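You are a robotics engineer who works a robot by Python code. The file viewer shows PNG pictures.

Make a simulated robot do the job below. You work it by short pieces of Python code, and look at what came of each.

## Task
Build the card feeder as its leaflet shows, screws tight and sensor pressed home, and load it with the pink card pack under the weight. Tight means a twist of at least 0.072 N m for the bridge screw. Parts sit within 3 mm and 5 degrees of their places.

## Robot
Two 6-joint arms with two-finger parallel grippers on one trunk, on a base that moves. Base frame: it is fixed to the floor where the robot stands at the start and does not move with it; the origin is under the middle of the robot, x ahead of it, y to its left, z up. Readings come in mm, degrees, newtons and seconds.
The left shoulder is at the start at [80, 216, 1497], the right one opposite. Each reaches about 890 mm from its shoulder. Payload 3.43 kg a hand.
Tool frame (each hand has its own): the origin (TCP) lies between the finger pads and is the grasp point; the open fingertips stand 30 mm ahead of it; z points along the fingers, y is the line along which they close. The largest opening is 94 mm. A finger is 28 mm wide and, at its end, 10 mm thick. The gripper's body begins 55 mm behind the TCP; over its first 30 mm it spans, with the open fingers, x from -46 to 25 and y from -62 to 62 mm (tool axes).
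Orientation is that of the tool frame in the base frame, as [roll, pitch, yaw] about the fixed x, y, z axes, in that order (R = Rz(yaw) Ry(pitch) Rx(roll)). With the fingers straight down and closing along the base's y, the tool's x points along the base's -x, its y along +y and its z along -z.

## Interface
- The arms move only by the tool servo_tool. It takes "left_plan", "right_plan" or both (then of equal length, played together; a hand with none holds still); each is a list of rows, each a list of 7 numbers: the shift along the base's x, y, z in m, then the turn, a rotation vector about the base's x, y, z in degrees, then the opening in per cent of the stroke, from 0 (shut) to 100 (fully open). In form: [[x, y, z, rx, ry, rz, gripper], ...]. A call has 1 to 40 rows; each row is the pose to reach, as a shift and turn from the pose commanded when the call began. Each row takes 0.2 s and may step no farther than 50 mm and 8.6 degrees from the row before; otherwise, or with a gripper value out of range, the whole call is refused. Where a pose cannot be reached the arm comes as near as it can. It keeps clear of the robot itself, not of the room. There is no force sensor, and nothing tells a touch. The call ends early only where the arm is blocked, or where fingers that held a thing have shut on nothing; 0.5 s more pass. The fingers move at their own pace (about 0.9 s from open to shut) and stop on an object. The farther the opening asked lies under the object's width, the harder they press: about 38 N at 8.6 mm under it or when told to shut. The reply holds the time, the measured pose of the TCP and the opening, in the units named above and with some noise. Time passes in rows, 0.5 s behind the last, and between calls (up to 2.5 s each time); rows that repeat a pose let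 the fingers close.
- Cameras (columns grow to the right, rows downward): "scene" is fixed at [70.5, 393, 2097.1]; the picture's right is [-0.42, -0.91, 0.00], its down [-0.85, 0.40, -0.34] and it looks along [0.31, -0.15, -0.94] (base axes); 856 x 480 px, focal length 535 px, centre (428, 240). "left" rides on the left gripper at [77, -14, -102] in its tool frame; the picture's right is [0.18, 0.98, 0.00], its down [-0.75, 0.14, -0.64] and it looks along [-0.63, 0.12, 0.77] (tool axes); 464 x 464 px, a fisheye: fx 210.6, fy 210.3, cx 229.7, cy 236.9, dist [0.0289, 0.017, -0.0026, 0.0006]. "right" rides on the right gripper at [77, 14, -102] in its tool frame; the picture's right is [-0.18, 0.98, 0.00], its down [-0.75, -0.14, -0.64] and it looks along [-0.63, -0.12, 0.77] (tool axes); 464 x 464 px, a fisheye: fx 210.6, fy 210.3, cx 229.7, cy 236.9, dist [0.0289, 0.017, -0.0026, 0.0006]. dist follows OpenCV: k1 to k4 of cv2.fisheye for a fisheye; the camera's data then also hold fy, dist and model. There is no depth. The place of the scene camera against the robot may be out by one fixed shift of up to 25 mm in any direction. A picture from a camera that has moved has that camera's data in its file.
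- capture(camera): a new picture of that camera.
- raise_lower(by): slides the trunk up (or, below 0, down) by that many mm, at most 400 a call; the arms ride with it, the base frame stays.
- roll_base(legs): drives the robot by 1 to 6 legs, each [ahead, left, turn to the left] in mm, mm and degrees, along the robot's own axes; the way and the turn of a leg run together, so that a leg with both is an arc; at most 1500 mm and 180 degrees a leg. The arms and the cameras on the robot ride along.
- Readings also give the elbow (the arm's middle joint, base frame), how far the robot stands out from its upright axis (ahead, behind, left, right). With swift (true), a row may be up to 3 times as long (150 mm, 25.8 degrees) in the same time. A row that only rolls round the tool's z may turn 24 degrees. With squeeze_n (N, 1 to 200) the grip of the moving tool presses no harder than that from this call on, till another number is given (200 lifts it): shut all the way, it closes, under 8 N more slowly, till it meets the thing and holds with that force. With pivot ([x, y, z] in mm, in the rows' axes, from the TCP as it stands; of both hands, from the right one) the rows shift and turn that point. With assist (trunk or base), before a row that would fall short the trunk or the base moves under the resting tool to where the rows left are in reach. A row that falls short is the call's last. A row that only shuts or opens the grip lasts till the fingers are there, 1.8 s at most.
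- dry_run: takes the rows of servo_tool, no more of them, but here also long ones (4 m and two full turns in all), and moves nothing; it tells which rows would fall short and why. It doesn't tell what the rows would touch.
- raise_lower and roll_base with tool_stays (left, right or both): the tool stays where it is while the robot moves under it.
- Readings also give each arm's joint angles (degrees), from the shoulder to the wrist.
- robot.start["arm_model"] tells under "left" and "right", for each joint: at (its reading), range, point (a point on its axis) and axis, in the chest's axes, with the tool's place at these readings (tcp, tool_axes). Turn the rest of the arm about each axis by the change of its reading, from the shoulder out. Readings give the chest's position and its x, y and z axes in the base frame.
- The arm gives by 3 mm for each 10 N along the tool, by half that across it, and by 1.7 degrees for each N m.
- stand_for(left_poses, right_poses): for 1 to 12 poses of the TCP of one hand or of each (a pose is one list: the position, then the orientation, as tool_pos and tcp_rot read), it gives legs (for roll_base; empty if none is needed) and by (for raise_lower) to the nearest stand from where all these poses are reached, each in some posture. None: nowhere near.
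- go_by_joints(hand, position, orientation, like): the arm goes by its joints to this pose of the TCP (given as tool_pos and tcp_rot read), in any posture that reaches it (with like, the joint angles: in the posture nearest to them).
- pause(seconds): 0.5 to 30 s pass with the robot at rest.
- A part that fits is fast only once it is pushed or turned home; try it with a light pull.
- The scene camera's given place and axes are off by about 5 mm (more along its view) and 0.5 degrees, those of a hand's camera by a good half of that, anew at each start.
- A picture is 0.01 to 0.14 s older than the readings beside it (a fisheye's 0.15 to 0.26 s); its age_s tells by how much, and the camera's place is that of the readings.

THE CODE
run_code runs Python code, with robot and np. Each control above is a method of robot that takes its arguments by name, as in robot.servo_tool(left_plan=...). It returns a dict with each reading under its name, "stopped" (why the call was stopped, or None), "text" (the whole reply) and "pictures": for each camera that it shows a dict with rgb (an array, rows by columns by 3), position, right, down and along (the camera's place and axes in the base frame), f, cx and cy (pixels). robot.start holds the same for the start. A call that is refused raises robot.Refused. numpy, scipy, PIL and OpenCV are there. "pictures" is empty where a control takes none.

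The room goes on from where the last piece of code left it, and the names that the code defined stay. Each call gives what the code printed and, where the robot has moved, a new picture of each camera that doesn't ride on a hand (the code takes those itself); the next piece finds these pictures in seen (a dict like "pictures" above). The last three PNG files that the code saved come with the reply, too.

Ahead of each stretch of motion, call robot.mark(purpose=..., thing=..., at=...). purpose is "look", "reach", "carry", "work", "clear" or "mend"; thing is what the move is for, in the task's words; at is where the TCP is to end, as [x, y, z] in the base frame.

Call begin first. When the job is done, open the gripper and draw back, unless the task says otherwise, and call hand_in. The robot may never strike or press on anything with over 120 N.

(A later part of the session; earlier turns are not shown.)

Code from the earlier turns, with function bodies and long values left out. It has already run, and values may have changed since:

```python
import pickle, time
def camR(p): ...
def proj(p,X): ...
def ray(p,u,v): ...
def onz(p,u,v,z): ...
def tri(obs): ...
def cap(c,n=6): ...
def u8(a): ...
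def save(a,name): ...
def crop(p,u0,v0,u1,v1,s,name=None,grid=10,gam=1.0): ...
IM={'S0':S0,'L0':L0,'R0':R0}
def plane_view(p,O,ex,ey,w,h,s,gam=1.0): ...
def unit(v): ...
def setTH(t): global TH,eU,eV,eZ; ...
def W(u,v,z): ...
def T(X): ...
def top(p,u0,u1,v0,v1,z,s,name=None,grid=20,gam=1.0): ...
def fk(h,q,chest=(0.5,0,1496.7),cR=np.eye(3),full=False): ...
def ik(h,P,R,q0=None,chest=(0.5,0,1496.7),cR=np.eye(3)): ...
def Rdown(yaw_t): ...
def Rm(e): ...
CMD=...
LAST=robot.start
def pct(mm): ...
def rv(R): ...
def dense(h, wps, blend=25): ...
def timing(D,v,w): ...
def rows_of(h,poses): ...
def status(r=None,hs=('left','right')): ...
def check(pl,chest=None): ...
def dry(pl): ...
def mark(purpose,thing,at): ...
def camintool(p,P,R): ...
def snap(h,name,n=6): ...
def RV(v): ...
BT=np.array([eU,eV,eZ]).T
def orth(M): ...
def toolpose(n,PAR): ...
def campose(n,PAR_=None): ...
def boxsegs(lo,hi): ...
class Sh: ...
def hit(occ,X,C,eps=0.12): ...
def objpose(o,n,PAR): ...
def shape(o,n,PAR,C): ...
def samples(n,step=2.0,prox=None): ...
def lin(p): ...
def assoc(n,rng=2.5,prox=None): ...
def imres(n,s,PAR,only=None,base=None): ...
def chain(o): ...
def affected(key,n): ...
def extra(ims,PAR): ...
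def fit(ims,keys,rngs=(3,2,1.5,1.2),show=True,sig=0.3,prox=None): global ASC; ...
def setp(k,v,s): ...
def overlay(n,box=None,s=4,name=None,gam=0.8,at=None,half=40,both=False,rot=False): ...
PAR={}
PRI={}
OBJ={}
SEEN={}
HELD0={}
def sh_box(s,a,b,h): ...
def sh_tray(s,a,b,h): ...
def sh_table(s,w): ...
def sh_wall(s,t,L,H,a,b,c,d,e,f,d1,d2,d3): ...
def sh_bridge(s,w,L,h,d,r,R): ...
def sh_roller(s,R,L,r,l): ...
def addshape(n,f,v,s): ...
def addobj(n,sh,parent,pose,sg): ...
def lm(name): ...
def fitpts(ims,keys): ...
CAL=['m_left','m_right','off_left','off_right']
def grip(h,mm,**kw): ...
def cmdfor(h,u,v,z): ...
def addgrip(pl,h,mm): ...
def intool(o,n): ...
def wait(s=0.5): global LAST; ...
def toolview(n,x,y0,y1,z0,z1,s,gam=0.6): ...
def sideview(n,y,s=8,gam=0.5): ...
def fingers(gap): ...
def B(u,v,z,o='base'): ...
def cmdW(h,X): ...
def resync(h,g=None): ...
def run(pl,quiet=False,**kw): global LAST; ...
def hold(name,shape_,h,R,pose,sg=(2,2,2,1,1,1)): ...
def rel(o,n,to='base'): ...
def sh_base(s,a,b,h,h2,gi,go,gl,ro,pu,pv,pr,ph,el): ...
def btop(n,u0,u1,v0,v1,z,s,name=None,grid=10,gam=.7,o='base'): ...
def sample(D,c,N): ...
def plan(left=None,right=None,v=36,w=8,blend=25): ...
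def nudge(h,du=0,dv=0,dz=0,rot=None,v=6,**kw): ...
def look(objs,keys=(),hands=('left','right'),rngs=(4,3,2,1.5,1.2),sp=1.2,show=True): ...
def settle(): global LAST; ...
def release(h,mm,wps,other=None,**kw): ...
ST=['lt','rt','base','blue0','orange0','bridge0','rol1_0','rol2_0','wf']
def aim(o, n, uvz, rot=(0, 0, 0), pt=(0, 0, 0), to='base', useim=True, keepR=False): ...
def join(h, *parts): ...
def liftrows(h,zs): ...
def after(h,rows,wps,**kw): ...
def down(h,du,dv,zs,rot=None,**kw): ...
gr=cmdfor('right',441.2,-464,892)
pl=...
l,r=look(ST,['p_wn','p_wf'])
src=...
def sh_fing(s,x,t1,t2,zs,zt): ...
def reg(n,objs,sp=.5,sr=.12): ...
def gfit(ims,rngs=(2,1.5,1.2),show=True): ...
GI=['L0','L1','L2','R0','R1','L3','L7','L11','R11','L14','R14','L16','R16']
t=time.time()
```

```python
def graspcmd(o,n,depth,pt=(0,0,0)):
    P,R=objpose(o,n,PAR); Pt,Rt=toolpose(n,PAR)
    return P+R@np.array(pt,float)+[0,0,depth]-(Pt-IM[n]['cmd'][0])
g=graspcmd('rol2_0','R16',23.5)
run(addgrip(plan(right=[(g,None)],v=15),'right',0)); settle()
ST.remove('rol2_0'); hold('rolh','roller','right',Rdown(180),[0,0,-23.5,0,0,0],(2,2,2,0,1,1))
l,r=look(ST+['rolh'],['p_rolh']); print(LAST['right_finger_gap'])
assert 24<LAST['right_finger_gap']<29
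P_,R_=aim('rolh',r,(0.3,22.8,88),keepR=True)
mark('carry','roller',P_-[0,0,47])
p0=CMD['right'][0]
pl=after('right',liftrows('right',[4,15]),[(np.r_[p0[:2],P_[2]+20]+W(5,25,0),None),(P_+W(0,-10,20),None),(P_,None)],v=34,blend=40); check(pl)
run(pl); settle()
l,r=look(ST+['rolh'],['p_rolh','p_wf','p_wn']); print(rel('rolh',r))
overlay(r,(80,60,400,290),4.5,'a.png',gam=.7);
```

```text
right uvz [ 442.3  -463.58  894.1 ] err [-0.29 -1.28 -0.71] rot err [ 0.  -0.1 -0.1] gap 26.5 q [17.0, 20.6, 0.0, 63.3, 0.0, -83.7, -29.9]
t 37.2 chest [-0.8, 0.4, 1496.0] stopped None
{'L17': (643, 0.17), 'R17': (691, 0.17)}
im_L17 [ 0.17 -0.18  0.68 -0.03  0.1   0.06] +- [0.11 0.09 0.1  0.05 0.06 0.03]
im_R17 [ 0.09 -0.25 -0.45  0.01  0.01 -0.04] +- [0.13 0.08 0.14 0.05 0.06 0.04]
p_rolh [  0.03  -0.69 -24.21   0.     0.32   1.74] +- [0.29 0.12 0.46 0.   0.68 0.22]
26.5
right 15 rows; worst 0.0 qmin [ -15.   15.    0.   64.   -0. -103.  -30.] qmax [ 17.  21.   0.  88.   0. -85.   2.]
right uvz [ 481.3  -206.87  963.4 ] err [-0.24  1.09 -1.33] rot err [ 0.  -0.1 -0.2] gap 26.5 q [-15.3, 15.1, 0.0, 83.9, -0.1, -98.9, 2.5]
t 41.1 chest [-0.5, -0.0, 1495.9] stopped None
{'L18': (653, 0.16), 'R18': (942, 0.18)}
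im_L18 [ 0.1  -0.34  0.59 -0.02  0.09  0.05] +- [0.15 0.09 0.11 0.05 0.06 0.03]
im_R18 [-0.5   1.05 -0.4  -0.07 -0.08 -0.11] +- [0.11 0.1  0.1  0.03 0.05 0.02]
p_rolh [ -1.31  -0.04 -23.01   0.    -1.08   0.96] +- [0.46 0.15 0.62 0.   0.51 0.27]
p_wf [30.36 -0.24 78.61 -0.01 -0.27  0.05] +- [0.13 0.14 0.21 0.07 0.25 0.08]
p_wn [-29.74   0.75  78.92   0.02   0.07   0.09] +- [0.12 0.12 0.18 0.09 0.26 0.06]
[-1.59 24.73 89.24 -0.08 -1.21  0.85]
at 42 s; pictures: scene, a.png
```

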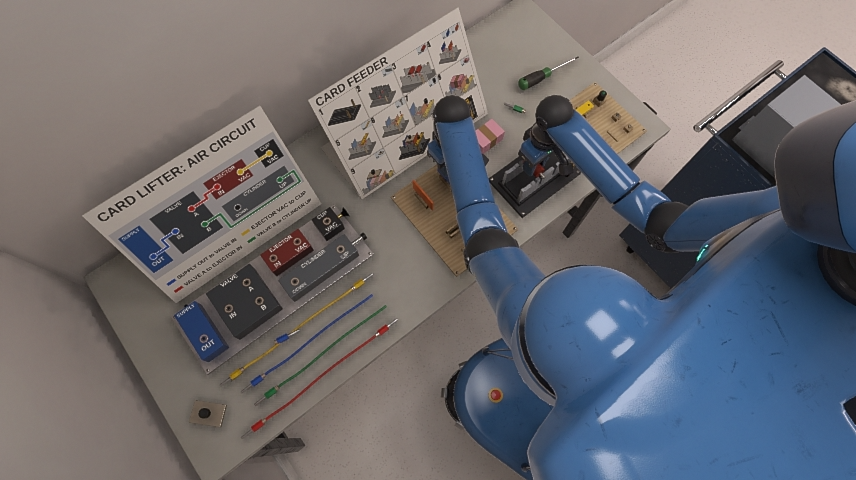

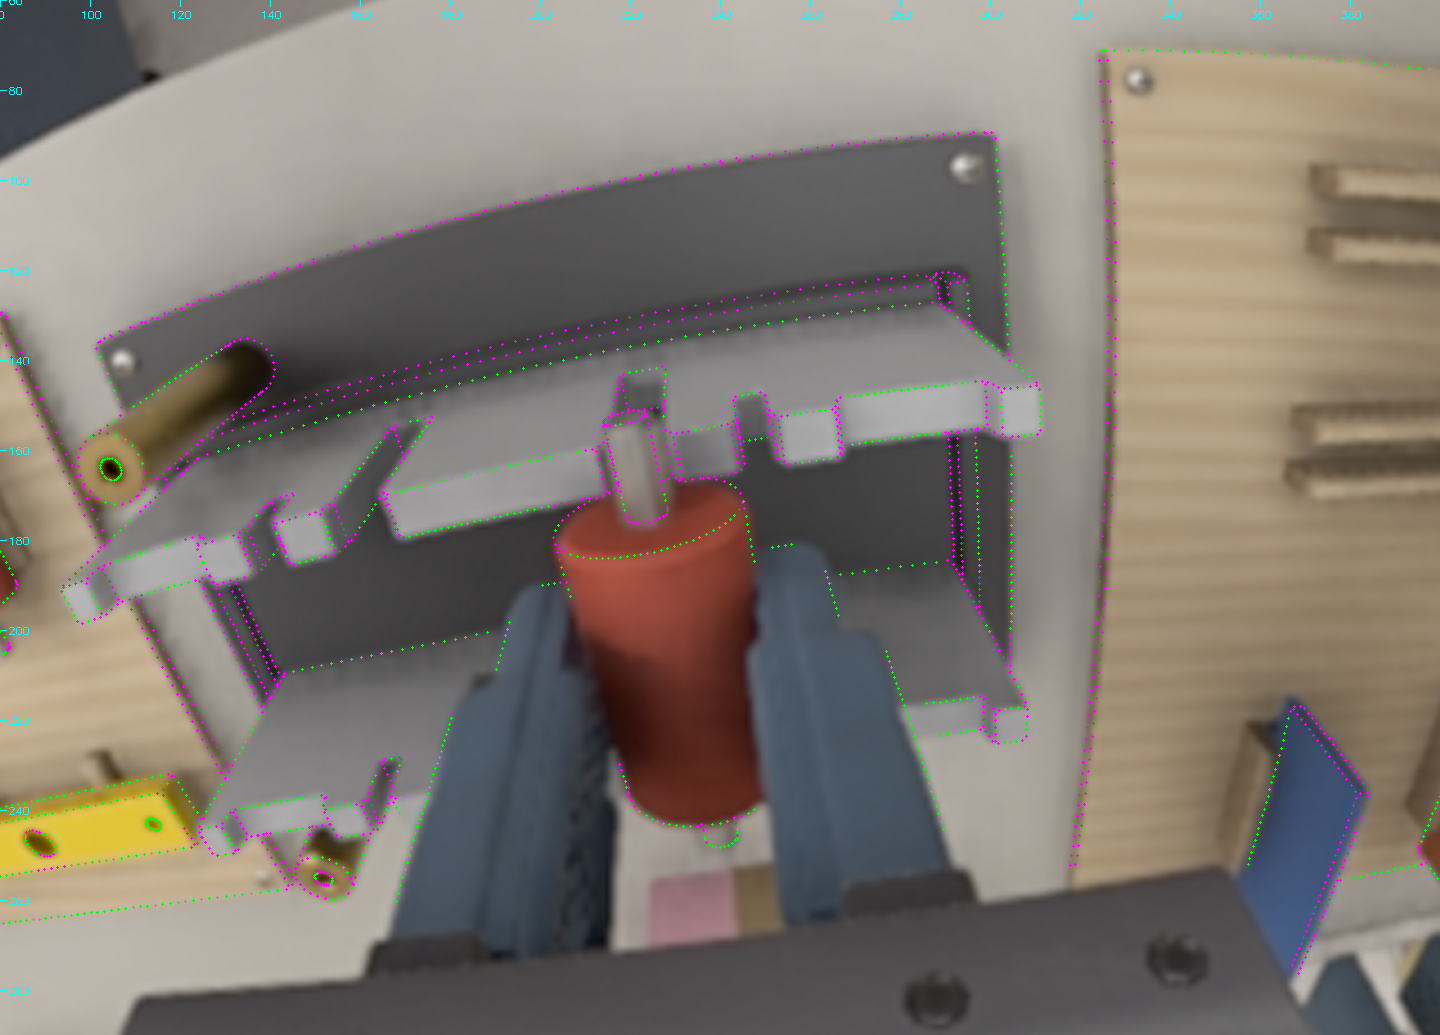

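```python
setp('p_rolh',[0,0,-23.6,0,0,0],[.5,.1,.4,0,.2,.15])
fit([r],['im_'+r,'p_rolh'],(2,1.5)); e=rel('rolh',r); print(e)
down('right',0.3-e[0],23.2-e[1],[1,5,12,22,33,42,47,e[2]-39.3]); settle()
l,r=look(ST+['rolh'],['p_wf','p_wn'],sp=2); print(rel('rolh',r))
overlay(r,(80,60,400,290),4.5,'a.png',gam=.7);
```

```text
{'R18': (956, 0.19)}
im_R18 [-0.5   1.05 -0.4  -0.07 -0.08 -0.1 ] +- [0.06 0.06 0.08 0.03 0.04 0.02]
p_rolh [ -0.25   0.   -23.88   0.     0.02   0.01] +- [0.24 0.07 0.28 0.   0.2  0.13]
[-0.54 24.76 88.38 -0.07 -0.11 -0.11]
right uvz [ 481.64 -211.26  917.1 ] err [-0.74 -1.73  1.45] rot err [ 0.  -0.3  0. ] gap 26.5 q [-14.9, 15.5, 0.0, 74.6, 0.0, -90.0, 2.0]
t 43.4 chest [-1.6, 1.0, 1495.4] stopped None
{'L19': (624, 0.17), 'R19': (999, 0.22)}
im_L19 [ 0.01  0.14  0.77 -0.02  0.12  0.09] +- [0.14 0.1  0.11 0.05 0.06 0.03]
im_R19 [-1.07  0.09  0.52  0.05 -0.17 -0.05] +- [0.06 0.09 0.08 0.03 0.04 0.02]
p_wf [30.61 -0.05 79.11 -0.02  0.21 -0.24] +- [0.14 0.12 0.27 0.09 0.27 0.09]
p_wn [-29.98  -0.22  78.83   0.03  -0.26   0.09] +- [0.09 0.11 0.12 0.06 0.14 0.04]
[-0.24 22.29 40.23  0.04 -0.2  -0.05]
at 44 s; pictures: scene, a.png
```

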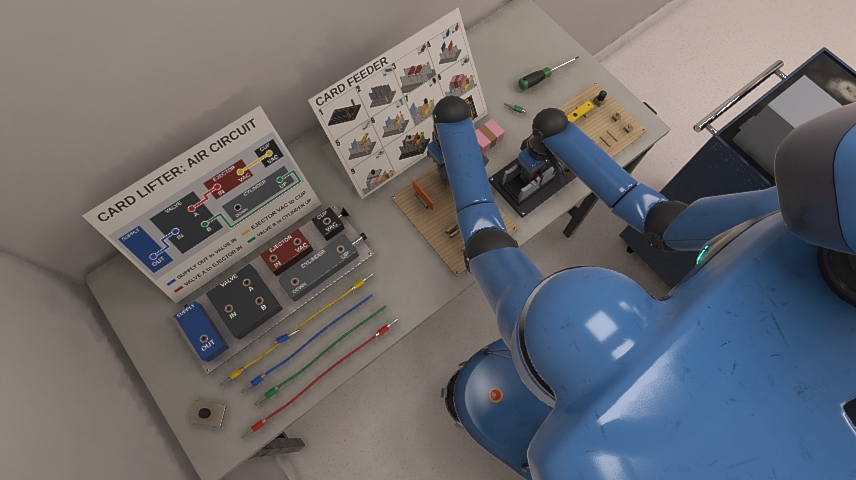

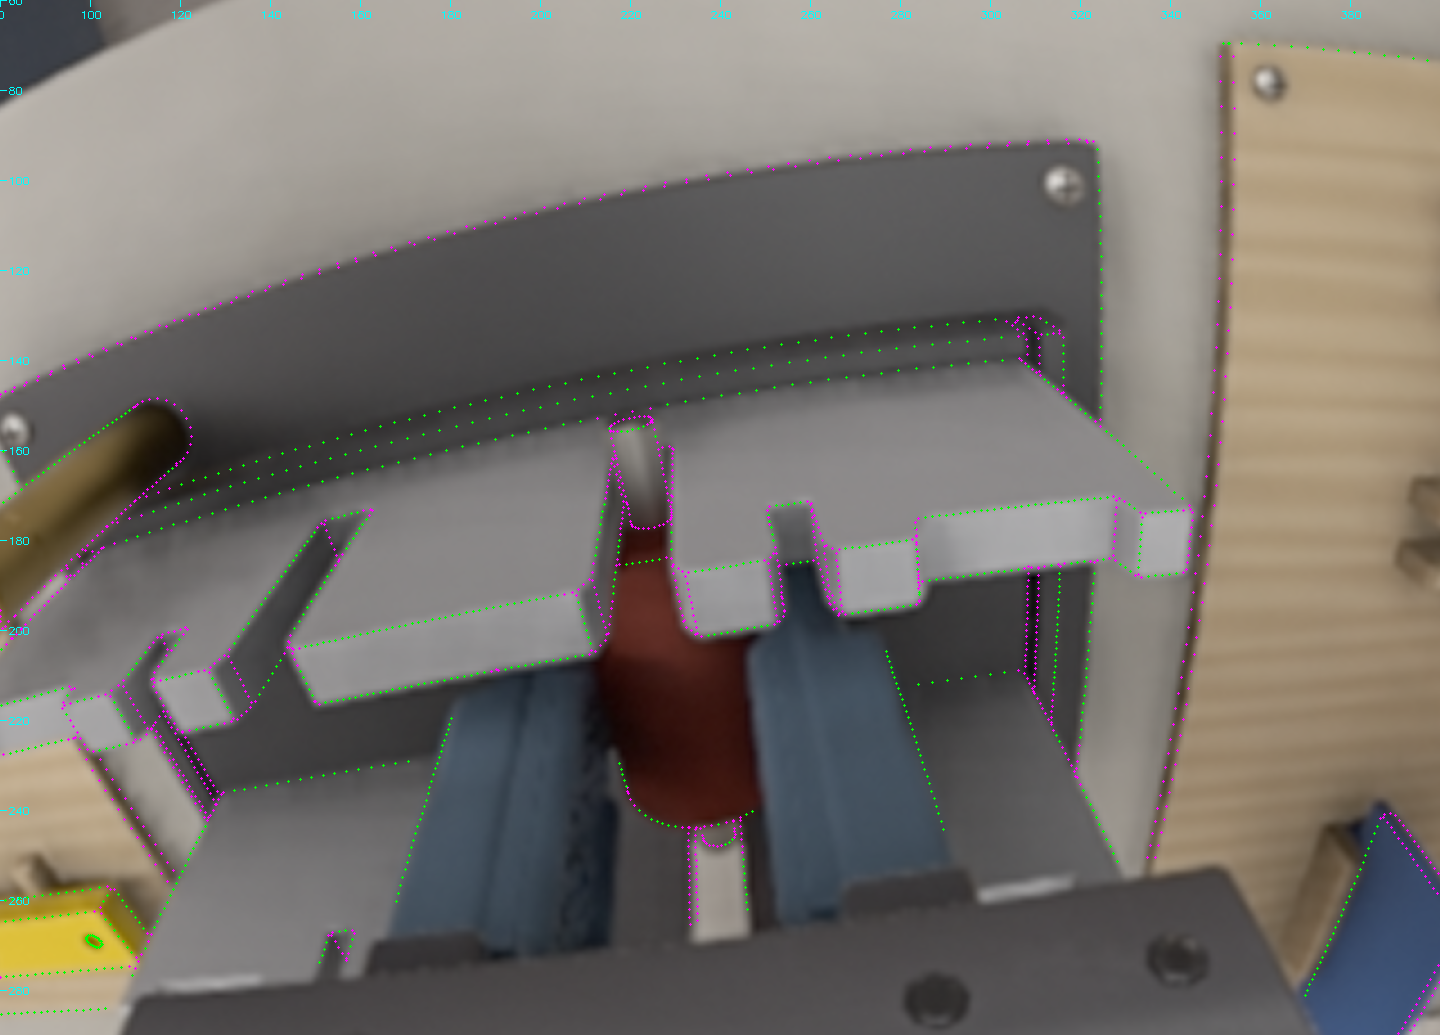

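```python
addobj('rolL','roller','base',[0,22.8,40,0,0,0],[2,1,2,0,.3,1]); ST.append('rolL')
mark('clear','roller',CMD['right'][0]+[0,0,60])
grip('right',38,quiet=True)
g=graspcmd('rol1_0','R17',23.5)
mark('reach','second roller',g)
p0=CMD['right'][0]
pl=plan(right=[(p0+[0,0,68],None),(np.r_[g[:2],p0[2]+68],None,42),(g+[0,0,20],None),(g,None)],v=36,blend=22); check(pl)
run(addgrip(pl,'right',0)); settle()
ST.remove('rol1_0')
l,r=look(ST)
x,_=intool('rol1_0',r); print(x,LAST['right_finger_gap'])
assert 24<LAST['right_finger_gap']<29
hold('rolh2','roller','right',Rdown(180),[-x[0],0,-x[2],0,0,0],[.5,.1,.4,0,.2,.15])
P_,R_=aim('rolh2',r,(0.6,-23.6,88),keepR=True)
mark('carry','second roller',P_-[0,0,47])
p0=CMD['right'][0]
pl=after('right',liftrows('right',[4,15]),[(np.r_[p0[:2],P_[2]+20]+W(3,10,0),None),(P_+W(0,-5,20),None),(P_,None)],v=34,blend=35); check(pl)
run(pl); settle()
l,r=look(ST+['rolh2'],['p_rolh2','p_wf','p_wn','p_rolL']); print(rel('rolh2',r))
overlay(r,(80,60,400,290),4.5,'a.png',gam=.7);
```

```text
right 13 rows; worst 0.0 qmin [ -15.   14.    0.   71.    0. -103.  -23.] qmax [ 10.  16.   0.  90.   0. -86.   2.]
right uvz [ 442.28 -404.12  894.4 ] err [ 0.4  -2.47 -0.19] rot err [ 0.1  0.1 -0. ] gap 26.3 q [10.3, 15.6, 0.0, 70.7, 0.0, -86.3, -23.3]
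t 48.3 chest [-0.2, -0.2, 1496.1] stopped None
{'L20': (651, 0.17), 'R20': (672, 0.29)}
im_L20 [ 0.46 -0.35  0.61 -0.01  0.12  0.09] +- [0.11 0.09 0.09 0.05 0.06 0.03]
im_R20 [ 0.39 -0.89  0.47  0.1  -0.01 -0.05] +- [0.12 0.07 0.1  0.05 0.05 0.04]
[ 0.33  0.6  24.42] 26.3
right 12 rows; worst 0.0 qmin [  -9.   14.    0.   72.    0. -103.  -23.] qmax [ 10.  16.   0.  88.   0. -87.  -4.]
right uvz [ 482.18 -254.33  963.1 ] err [ 0.12  0.12 -0.92] rot err [ 0.1  0.1 -0. ] gap 26.3 q [-9.3, 15.5, 0.0, 83.1, 0.0, -98.6, -3.7]
t 51.4 chest [0.1, -0.6, 1496.2] stopped None
{'L21': (653, 0.16), 'R21': (902, 0.16)}
im_L21 [ 0.1  -0.35  0.58 -0.03  0.11  0.05] +- [0.14 0.1  0.11 0.05 0.06 0.03]
im_R21 [ 0.26 -0.09 -1.02  0.05  0.09 -0.03] +- [0.1  0.1  0.1  0.03 0.05 0.02]
p_rolh2 [ -0.43  -0.   -24.51   0.     0.01  -0.03] +- [0.22 0.07 0.27 0.   0.2  0.13]
p_wf [30.46 -0.32 78.56 -0.   -0.15  0.05] +- [0.15 0.11 0.19 0.09 0.23 0.1 ]
p_wn [-29.79  -0.44  78.74   0.04  -0.08   0.06] +- [0.11 0.12 0.21 0.09 0.28 0.05]
p_rolL [ 0.58 22.45 40.29  0.    0.02 -0.3 ] +- [0.35 0.19 0.46 0.   0.29 0.58]
[  0.33 -22.82  86.43   0.05   0.05  -0.07]
at 52 s; pictures: scene, a.png
```

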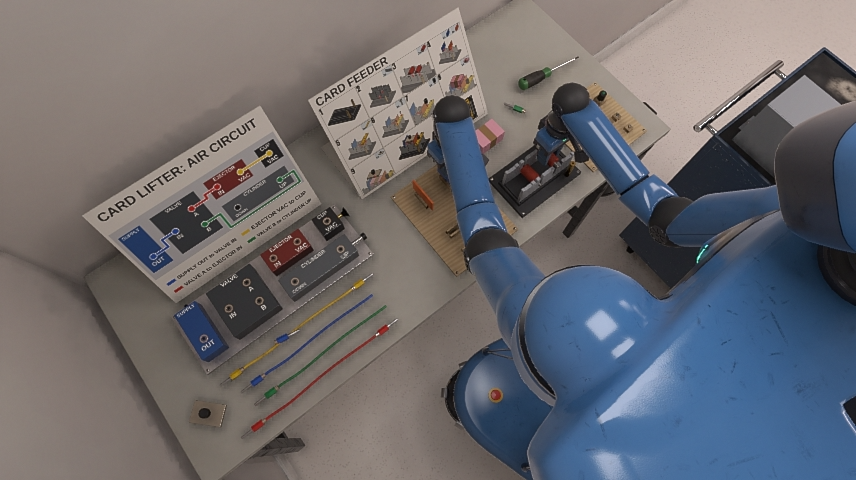

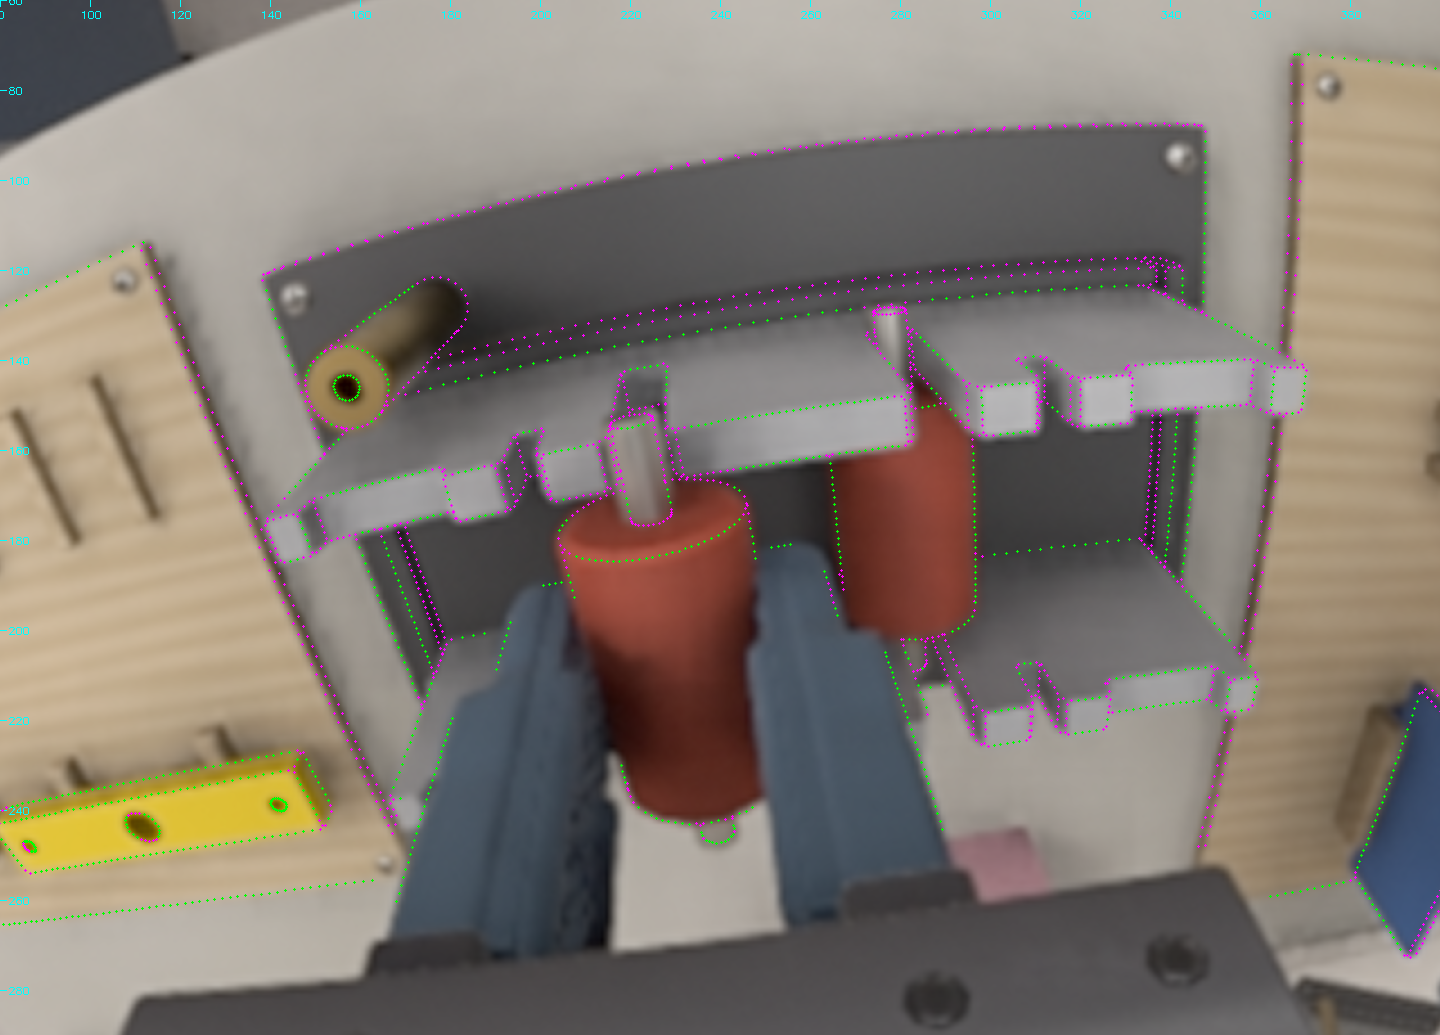

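```python
e=rel('rolh2',r)
down('right',0.1,-0.3,[2,8,18,30,39,44.5,e[2]-39.8]); settle()
l,r=look(ST+['rolh2'],['p_wf','p_wn'],sp=2); print(rel('rolh2',r))
overlay(r,(80,60,400,290),4.5,'a.png',gam=.7);
```

```text
right uvz [ 481.73 -255.87  917.  ] err [-0.43 -1.11 -0.39] rot err [ 0.1  0.2 -0. ] gap 26.3 q [-9.1, 15.8, 0.0, 74.3, 0.0, -90.2, -3.8]
t 53.7 chest [-0.4, -0.0, 1496.1] stopped None
{'L22': (657, 0.17), 'R22': (1051, 0.2)}
im_L22 [ 0.38 -0.55  0.51 -0.    0.11  0.07] +- [0.14 0.1  0.11 0.05 0.06 0.03]
im_R22 [ 0.1  -0.7  -0.64  0.08  0.16 -0.03] +- [0.06 0.06 0.06 0.02 0.04 0.02]
p_wf [30.66 -0.23 78.55  0.02 -0.14 -0.12] +- [0.14 0.08 0.16 0.09 0.24 0.09]
p_wn [-29.73  -0.36  78.87  -0.    -0.5    0.03] +- [0.08 0.07 0.1  0.06 0.18 0.04]
[  0.23 -23.72  40.18   0.08   0.12  -0.08]
at 54 s; pictures: scene, a.png
```

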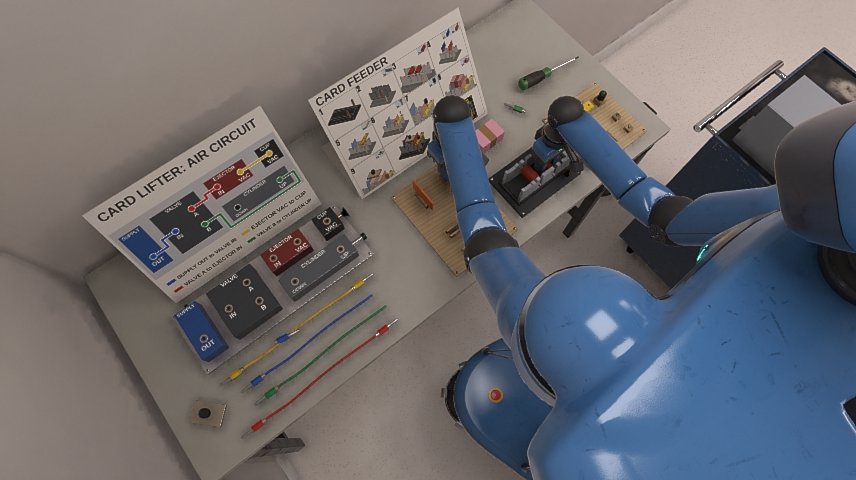

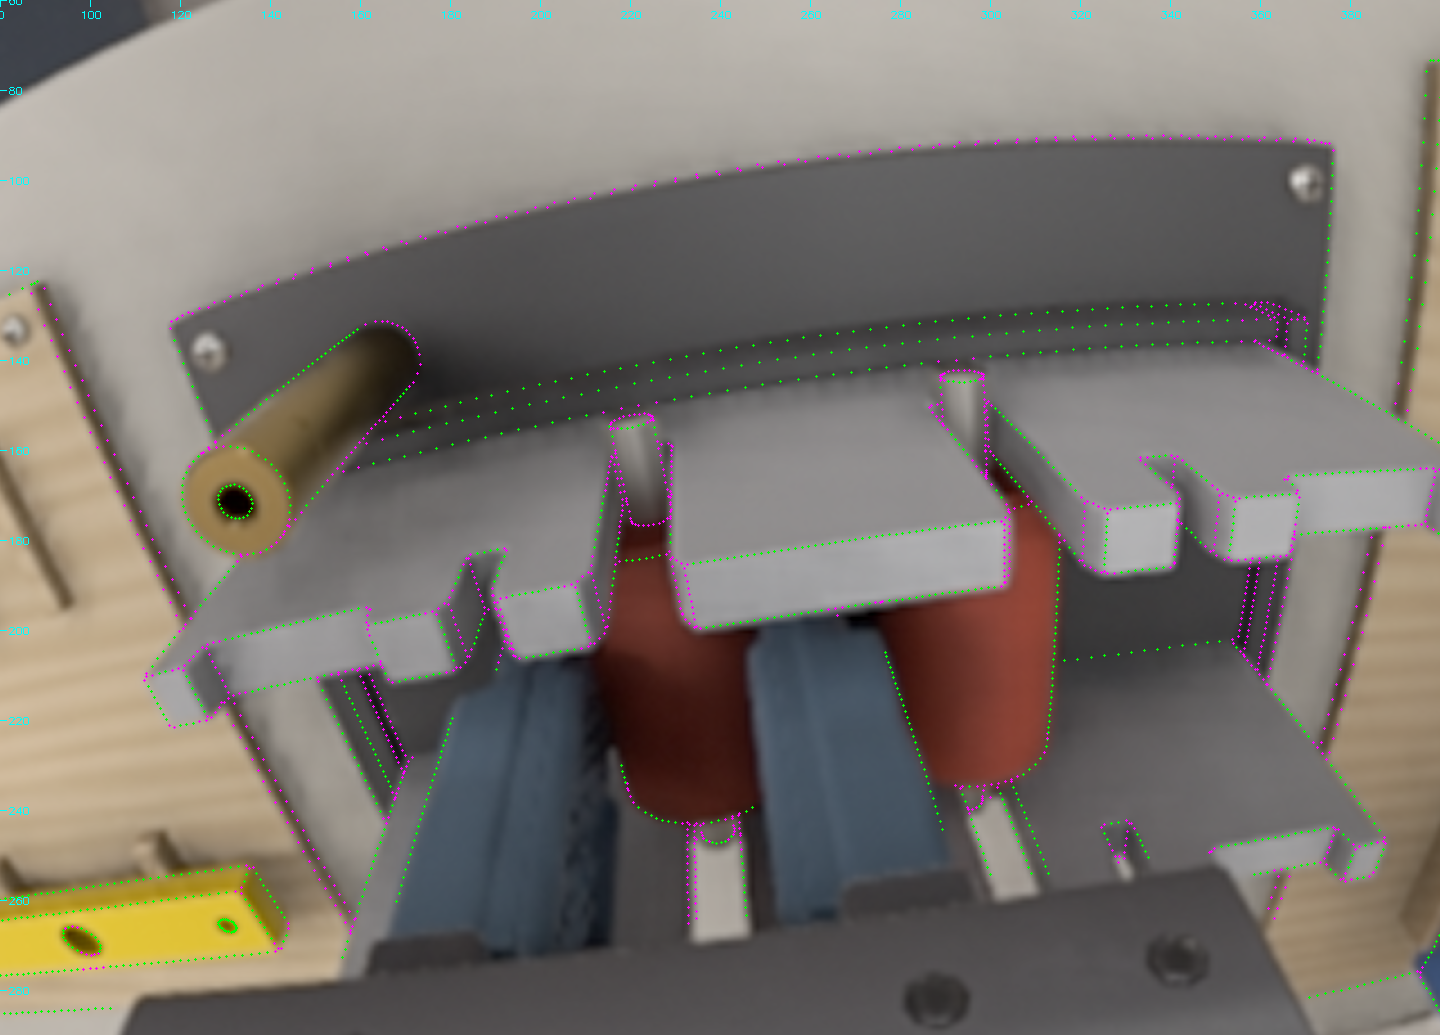

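```python
addobj('rolR','roller','base',[0.2,-23.5,40.2,0,0,0],[2,1,2,0,.3,1]); ST.append('rolR')
mark('clear','second roller',CMD['right'][0]+[0,0,60])
grip('right',35,quiet=True)
g=graspcmd('blue0',l,8)
mark('reach','blue plate',g)
p0=CMD['right'][0]
pl=plan(right=[(p0+[0,0,68],None),(W(462,-478,975),Rdown(176),40)],left=[(g+[0,0,35],Rdown(180.3)),(g,None)],v=36,blend=22); check(pl)
run(addgrip(pl,'left',0)); settle()
ST.remove('blue0'); hold('blueh','blue','left',Rdown(180),[0,0,-8,0,0,0],(1,.15,1,.5,.3,.2))
l,r=look(ST+['blueh'],['p_blueh','p_rolR','p_rolL']); print(LAST['left_finger_gap'])
overlay(l,(120,60,360,290),4.5,'a.png',gam=.7); overlay(r,(100,70,464,290),4.4,'b.png',gam=.7);
```

```text
left 11 rows; worst 0.0 qmin [-13.  30.   0.  48.   0. -91.  26.] qmax [-13.  33.   0.  61.   0. -80.  26.]
right 11 rows; worst 0.0 qmin [  -9.   16.    0.   73.   -0. -102.  -26.] qmax [ 17.  24.   0.  86.   0. -93.  -4.]
left uvz [605.45 -41.21 916.6 ] err [ 0.86 -0.42  0.07] rot err [-0.1  0.1  0. ] gap 2.9 q [-13.2, 32.7, 0.0, 47.7, 0.1, -80.5, 26.2]
right uvz [ 461.37 -479.97  973.4 ] err [-0.63 -1.97 -1.6 ] rot err [-0.19  0.21  0.4 ] gap 38.5 q [17.4, 23.7, 0.0, 72.8, -0.2, -96.7, -26.5]
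t 58.3 chest [-0.1, -0.3, 1496.1] stopped None
{'L23': (501, 0.15), 'R23': (813, 0.17)}
im_L23 [ 0.61 -0.32  0.38 -0.03  0.13  0.  ] +- [0.1  0.11 0.08 0.07 0.06 0.03]
im_R23 [-0.48 -0.61 -0.87 -0.08  0.21  0.28] +- [0.14 0.17 0.17 0.05 0.06 0.04]
p_blueh [-0.34 -0.02 -8.21 -0.41  0.03 -0.01] +- [0.37 0.11 0.77 0.17 0.29 0.17]
p_rolR [  0.54 -23.66  40.33   0.    -0.01   0.15] +- [0.65 0.85 0.86 0.   0.3  0.94]
p_rolL [ 0.62 22.81 40.6   0.    0.02 -0.1 ] +- [0.6  0.92 0.67 0.   0.3  0.92]
2.9
at 59 s; pictures: scene, a.png, b.png
```

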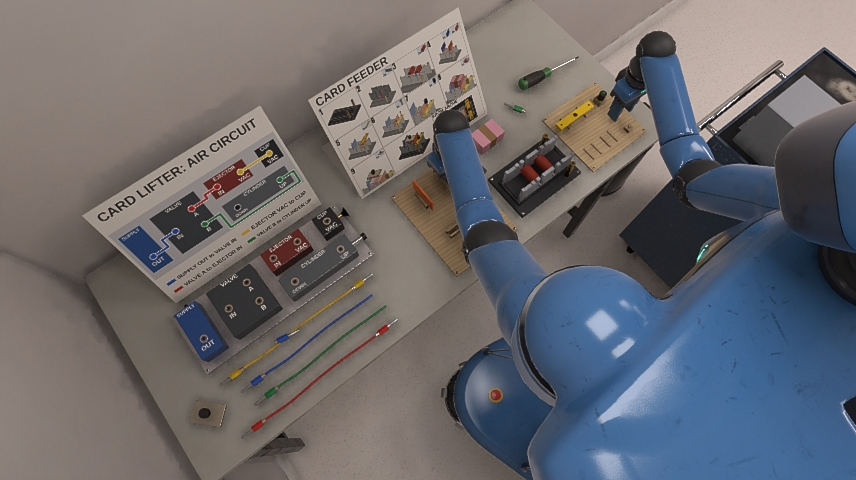

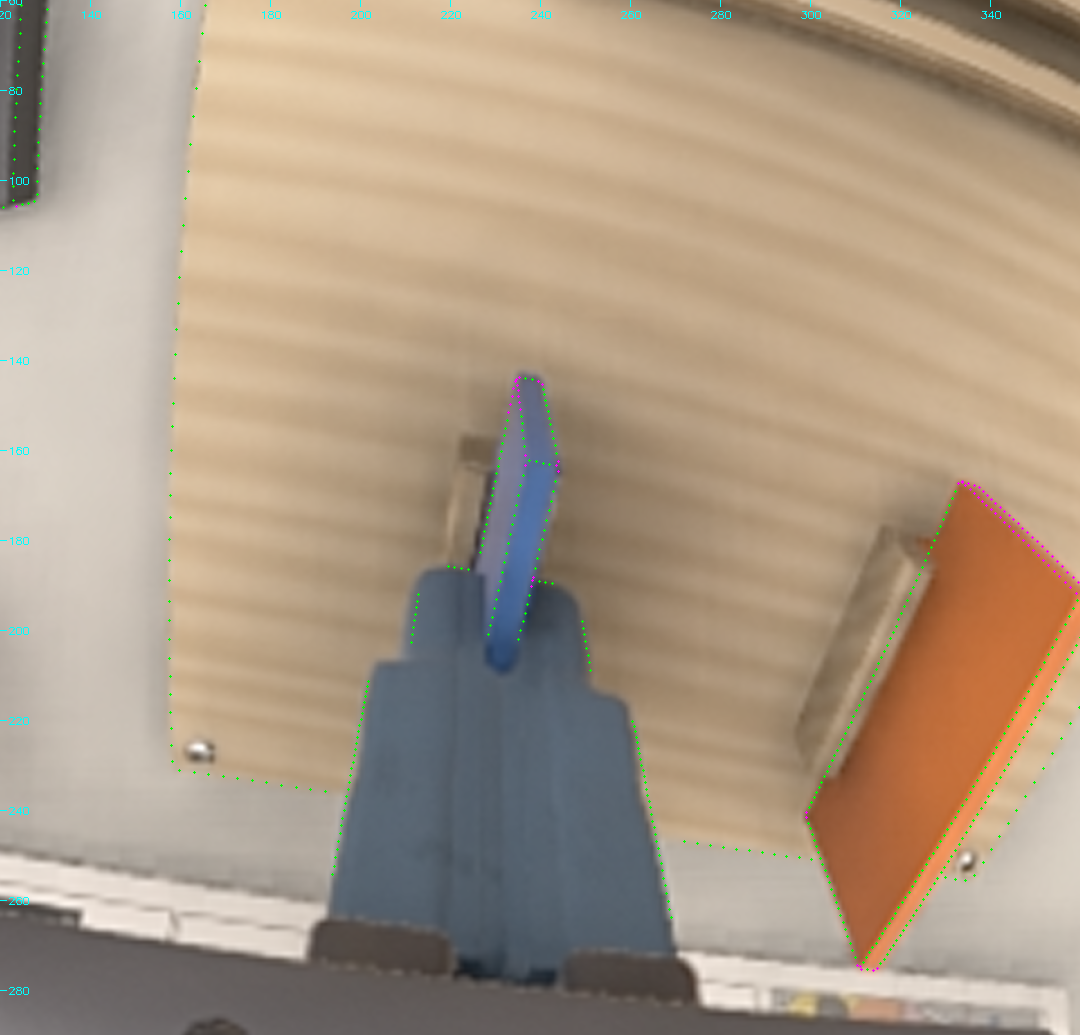

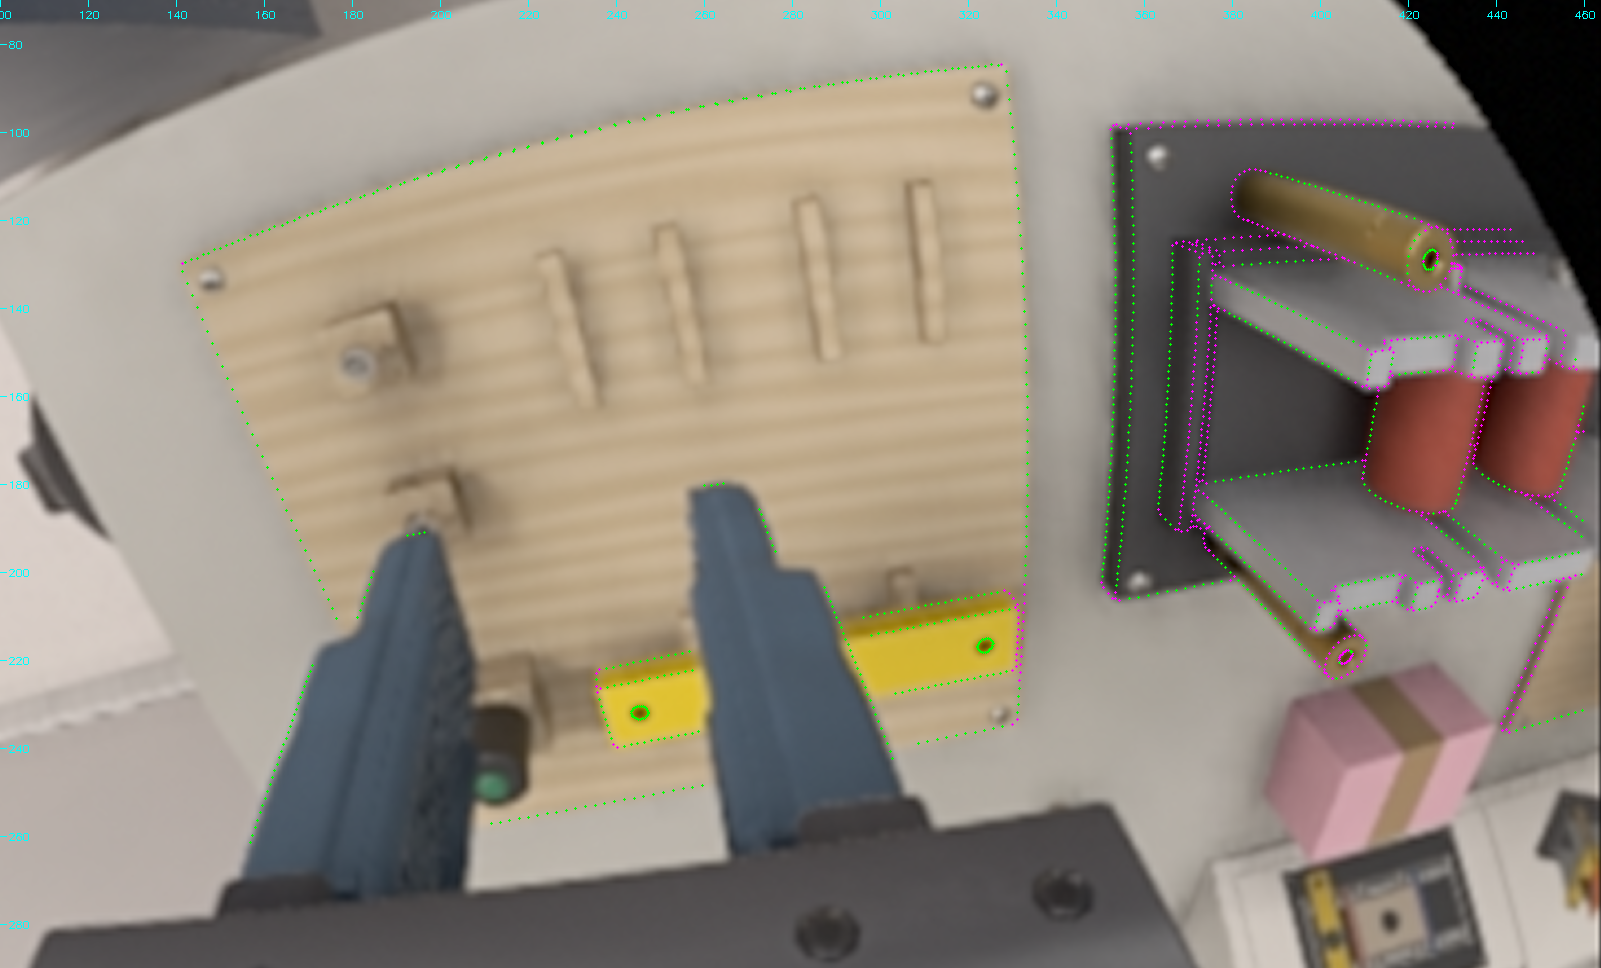

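```python
def sh_plate(s,a,b,h,w,H):
    pr=[(a/2,0),(a/2,-h),(w/2,-h),(w/2,-H)]; pr=[(-x,z) for x,z in pr[::-1]]+pr
    for (x0,z0),(x1,z1) in zip(pr,pr[1:]+pr[:1]):
        for g in(1,-1): s.seg([[[x0,g*b/2,z0],[x1,g*b/2,z1]]])
        s.seg([[[x0,-b/2,z0],[x0,b/2,z0]]])
    s.box([-a/2,-b/2,-h],[a/2,b/2,0],edges=False); s.box([-w/2,-b/2,-H],[w/2,b/2,0],edges=False)
addshape('blueT',sh_plate,[79.6,3.9,39,48,53.5],[.3,.1,.5,2,1]); addshape('orangeT',sh_plate,[79.6,3.9,44,48,53.5],[.3,.1,.5,2,1])
OBJ['blueh']=('blueT','left'); setp('p_blueh',[-.3,0,-8,0,0,0],(.5,.15,.5,.3,.2,.15))
P_,R_=aim('blueh',l,(0.4,41.2,136),keepR=True)
mark('carry','blue plate',P_-[0,0,32])
p0=CMD['left'][0]
pl=after('left',liftrows('left',[3,10,22]),[(np.r_[p0[:2],P_[2]+12]+W(-10,-12,0),None),(P_+W(5,5,12),None),(P_,Rdown(180.2))],v=34,blend=35); check(pl)
run(pl); settle()
l,r=look(ST+['blueh'],['p_blueh','p_wf','p_wn','s_blueT']); print(rel('blueh',l))
overlay(l,(60,60,360,290),5,'a.png',gam=.7);
```

```text
left 14 rows; worst 0.0 qmin [ -34.   27.    0.   49.    0. -100.   26.] qmax [-13.  32.   0.  73.   0. -81.  47.]
left uvz [ 482.56 -191.27  995.4 ] err [ 1.65 -1.07  0.25] rot err [-0.1  0.2  0.1] gap 2.9 q [-34.3, 28.3, 0.0, 69.3, 0.1, -97.6, 47.4]
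t 61.8 chest [0.0, -0.3, 1496.2] stopped None
{'L24': (1261, 0.18), 'R24': (801, 0.16)}
im_L24 [ 1.14  0.09 -0.21 -0.08  0.15 -0.05] +- [0.11 0.09 0.1  0.03 0.05 0.02]
im_R24 [-0.61 -0.8  -0.83 -0.06  0.21  0.3 ] +- [0.15 0.16 0.17 0.05 0.06 0.04]
p_blueh [-0.18  0.   -7.91 -0.26 -0.01 -0.01] +- [0.29 0.09 0.46 0.15 0.2  0.13]
p_wf [30.39 -0.47 78.78  0.01 -0.72  0.01] +- [0.15 0.09 0.19 0.09 0.38 0.11]
p_wn [-29.95  -0.15  78.8    0.    -0.13   0.02] +- [0.09 0.1  0.2  0.09 0.21 0.05]
s_blueT [79.58  3.93 39.04 48.   53.52] +- [0.29 0.08 0.5  2.   0.96]
[  1.04  41.6  135.49  -0.39   0.1    0.02]
at 62 s; pictures: scene, a.png
```

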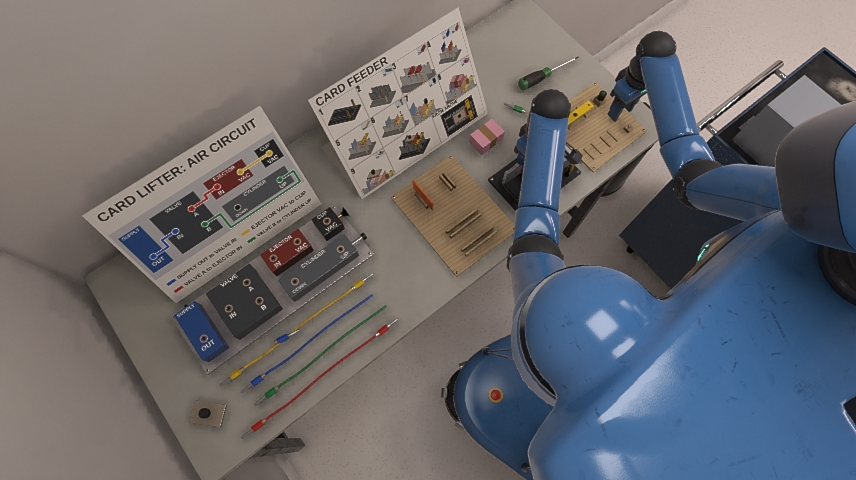

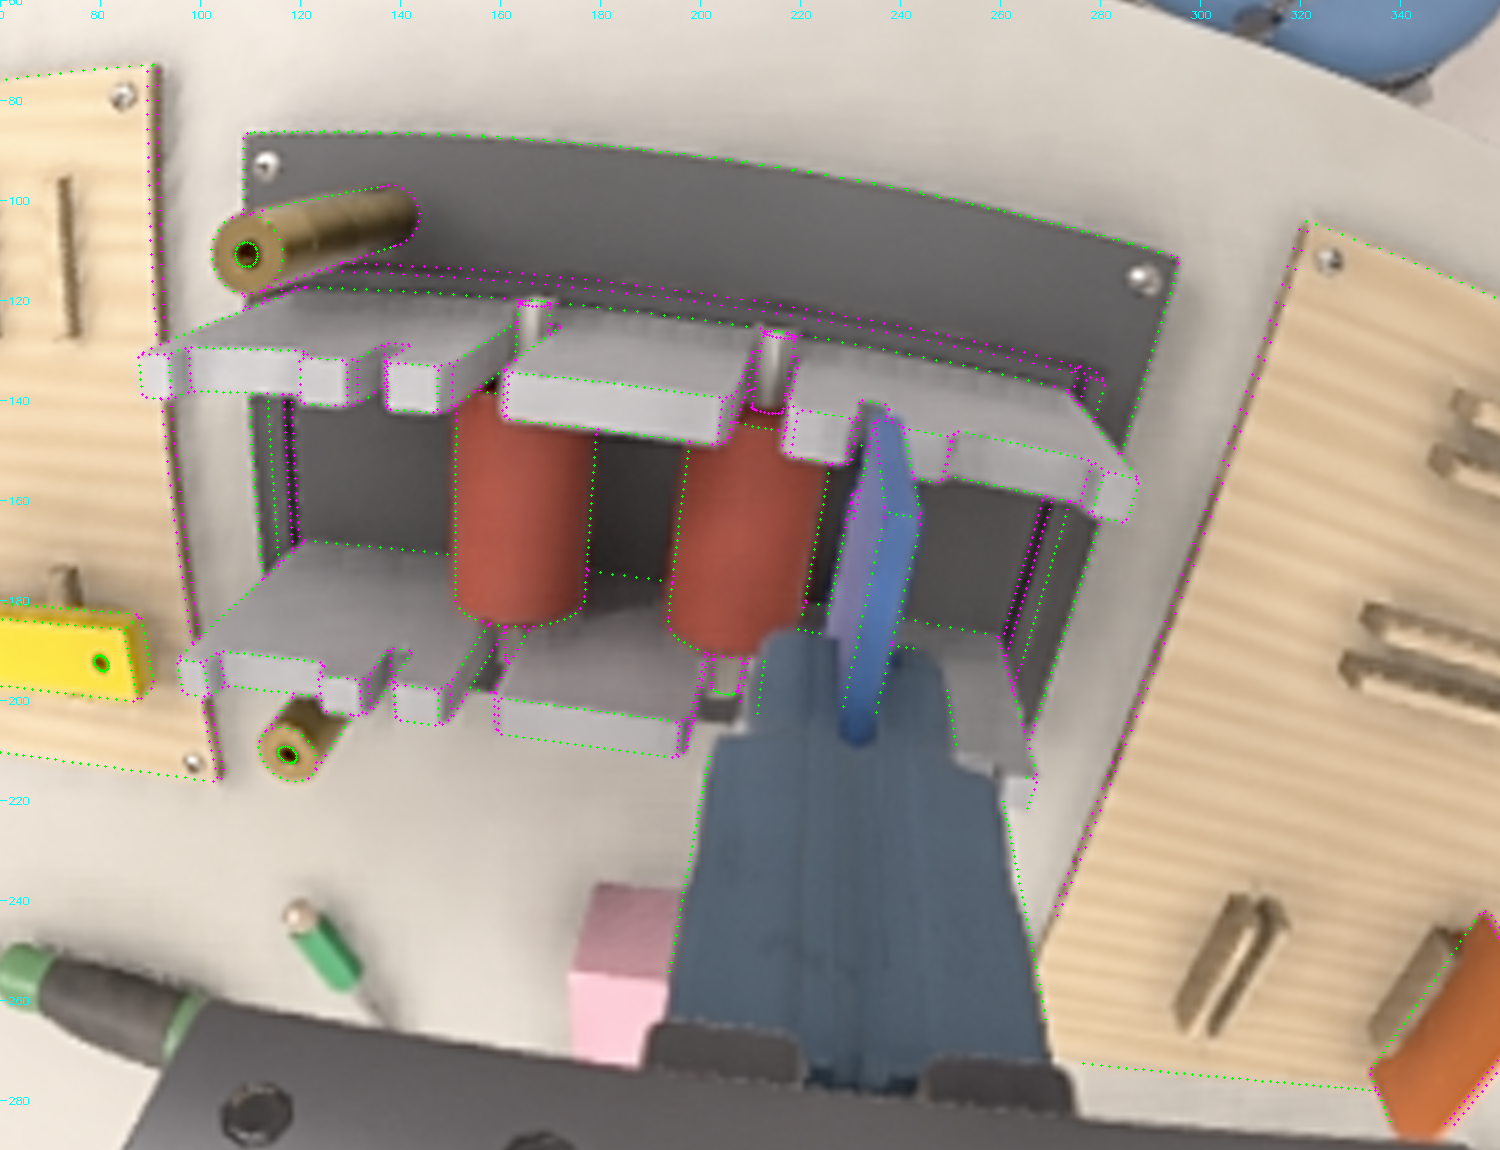

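```python
down('left',-.7,-.3,[1.5,7,13.5,18,22,27,31,32.4]); settle()
l,r=look(ST+['blueh'],['p_blueh','p_wf','p_wn'],sp=2); print(rel('blueh',l))
overlay(l,(60,60,360,290),5,'a.png',gam=.7);
```

```text
left uvz [ 482.36 -191.22  968.7 ] err [ 2.16 -0.73  5.95] rot err [-0.1  0.1  0.1] gap 2.9 q [-34.2, 28.6, 0.0, 63.8, 0.2, -92.5, 47.3]
t 64.2 chest [-2.2, -0.3, 1496.5] stopped None
{'L25': (1253, 0.19), 'R25': (812, 0.18)}
im_L25 [ 1.37  0.55  5.11 -0.03  0.14 -0.  ] +- [0.09 0.07 0.09 0.03 0.05 0.02]
im_R25 [-1.65  0.23 -0.19 -0.16  0.13  0.26] +- [0.15 0.17 0.17 0.05 0.06 0.04]
p_blueh [-0.12 -0.01 -7.9  -0.21  0.   -0.01] +- [0.24 0.09 0.45 0.13 0.19 0.13]
p_wf [30.47  0.32 78.75  0.01 -0.39  0.03] +- [0.13 0.08 0.16 0.08 0.34 0.09]
p_wn [-29.76   0.42  78.7    0.05   0.1    0.04] +- [0.09 0.08 0.15 0.08 0.17 0.04]
[  0.63  41.76 108.43  -0.28   0.11   0.06]
at 65 s; pictures: scene, a.png
```

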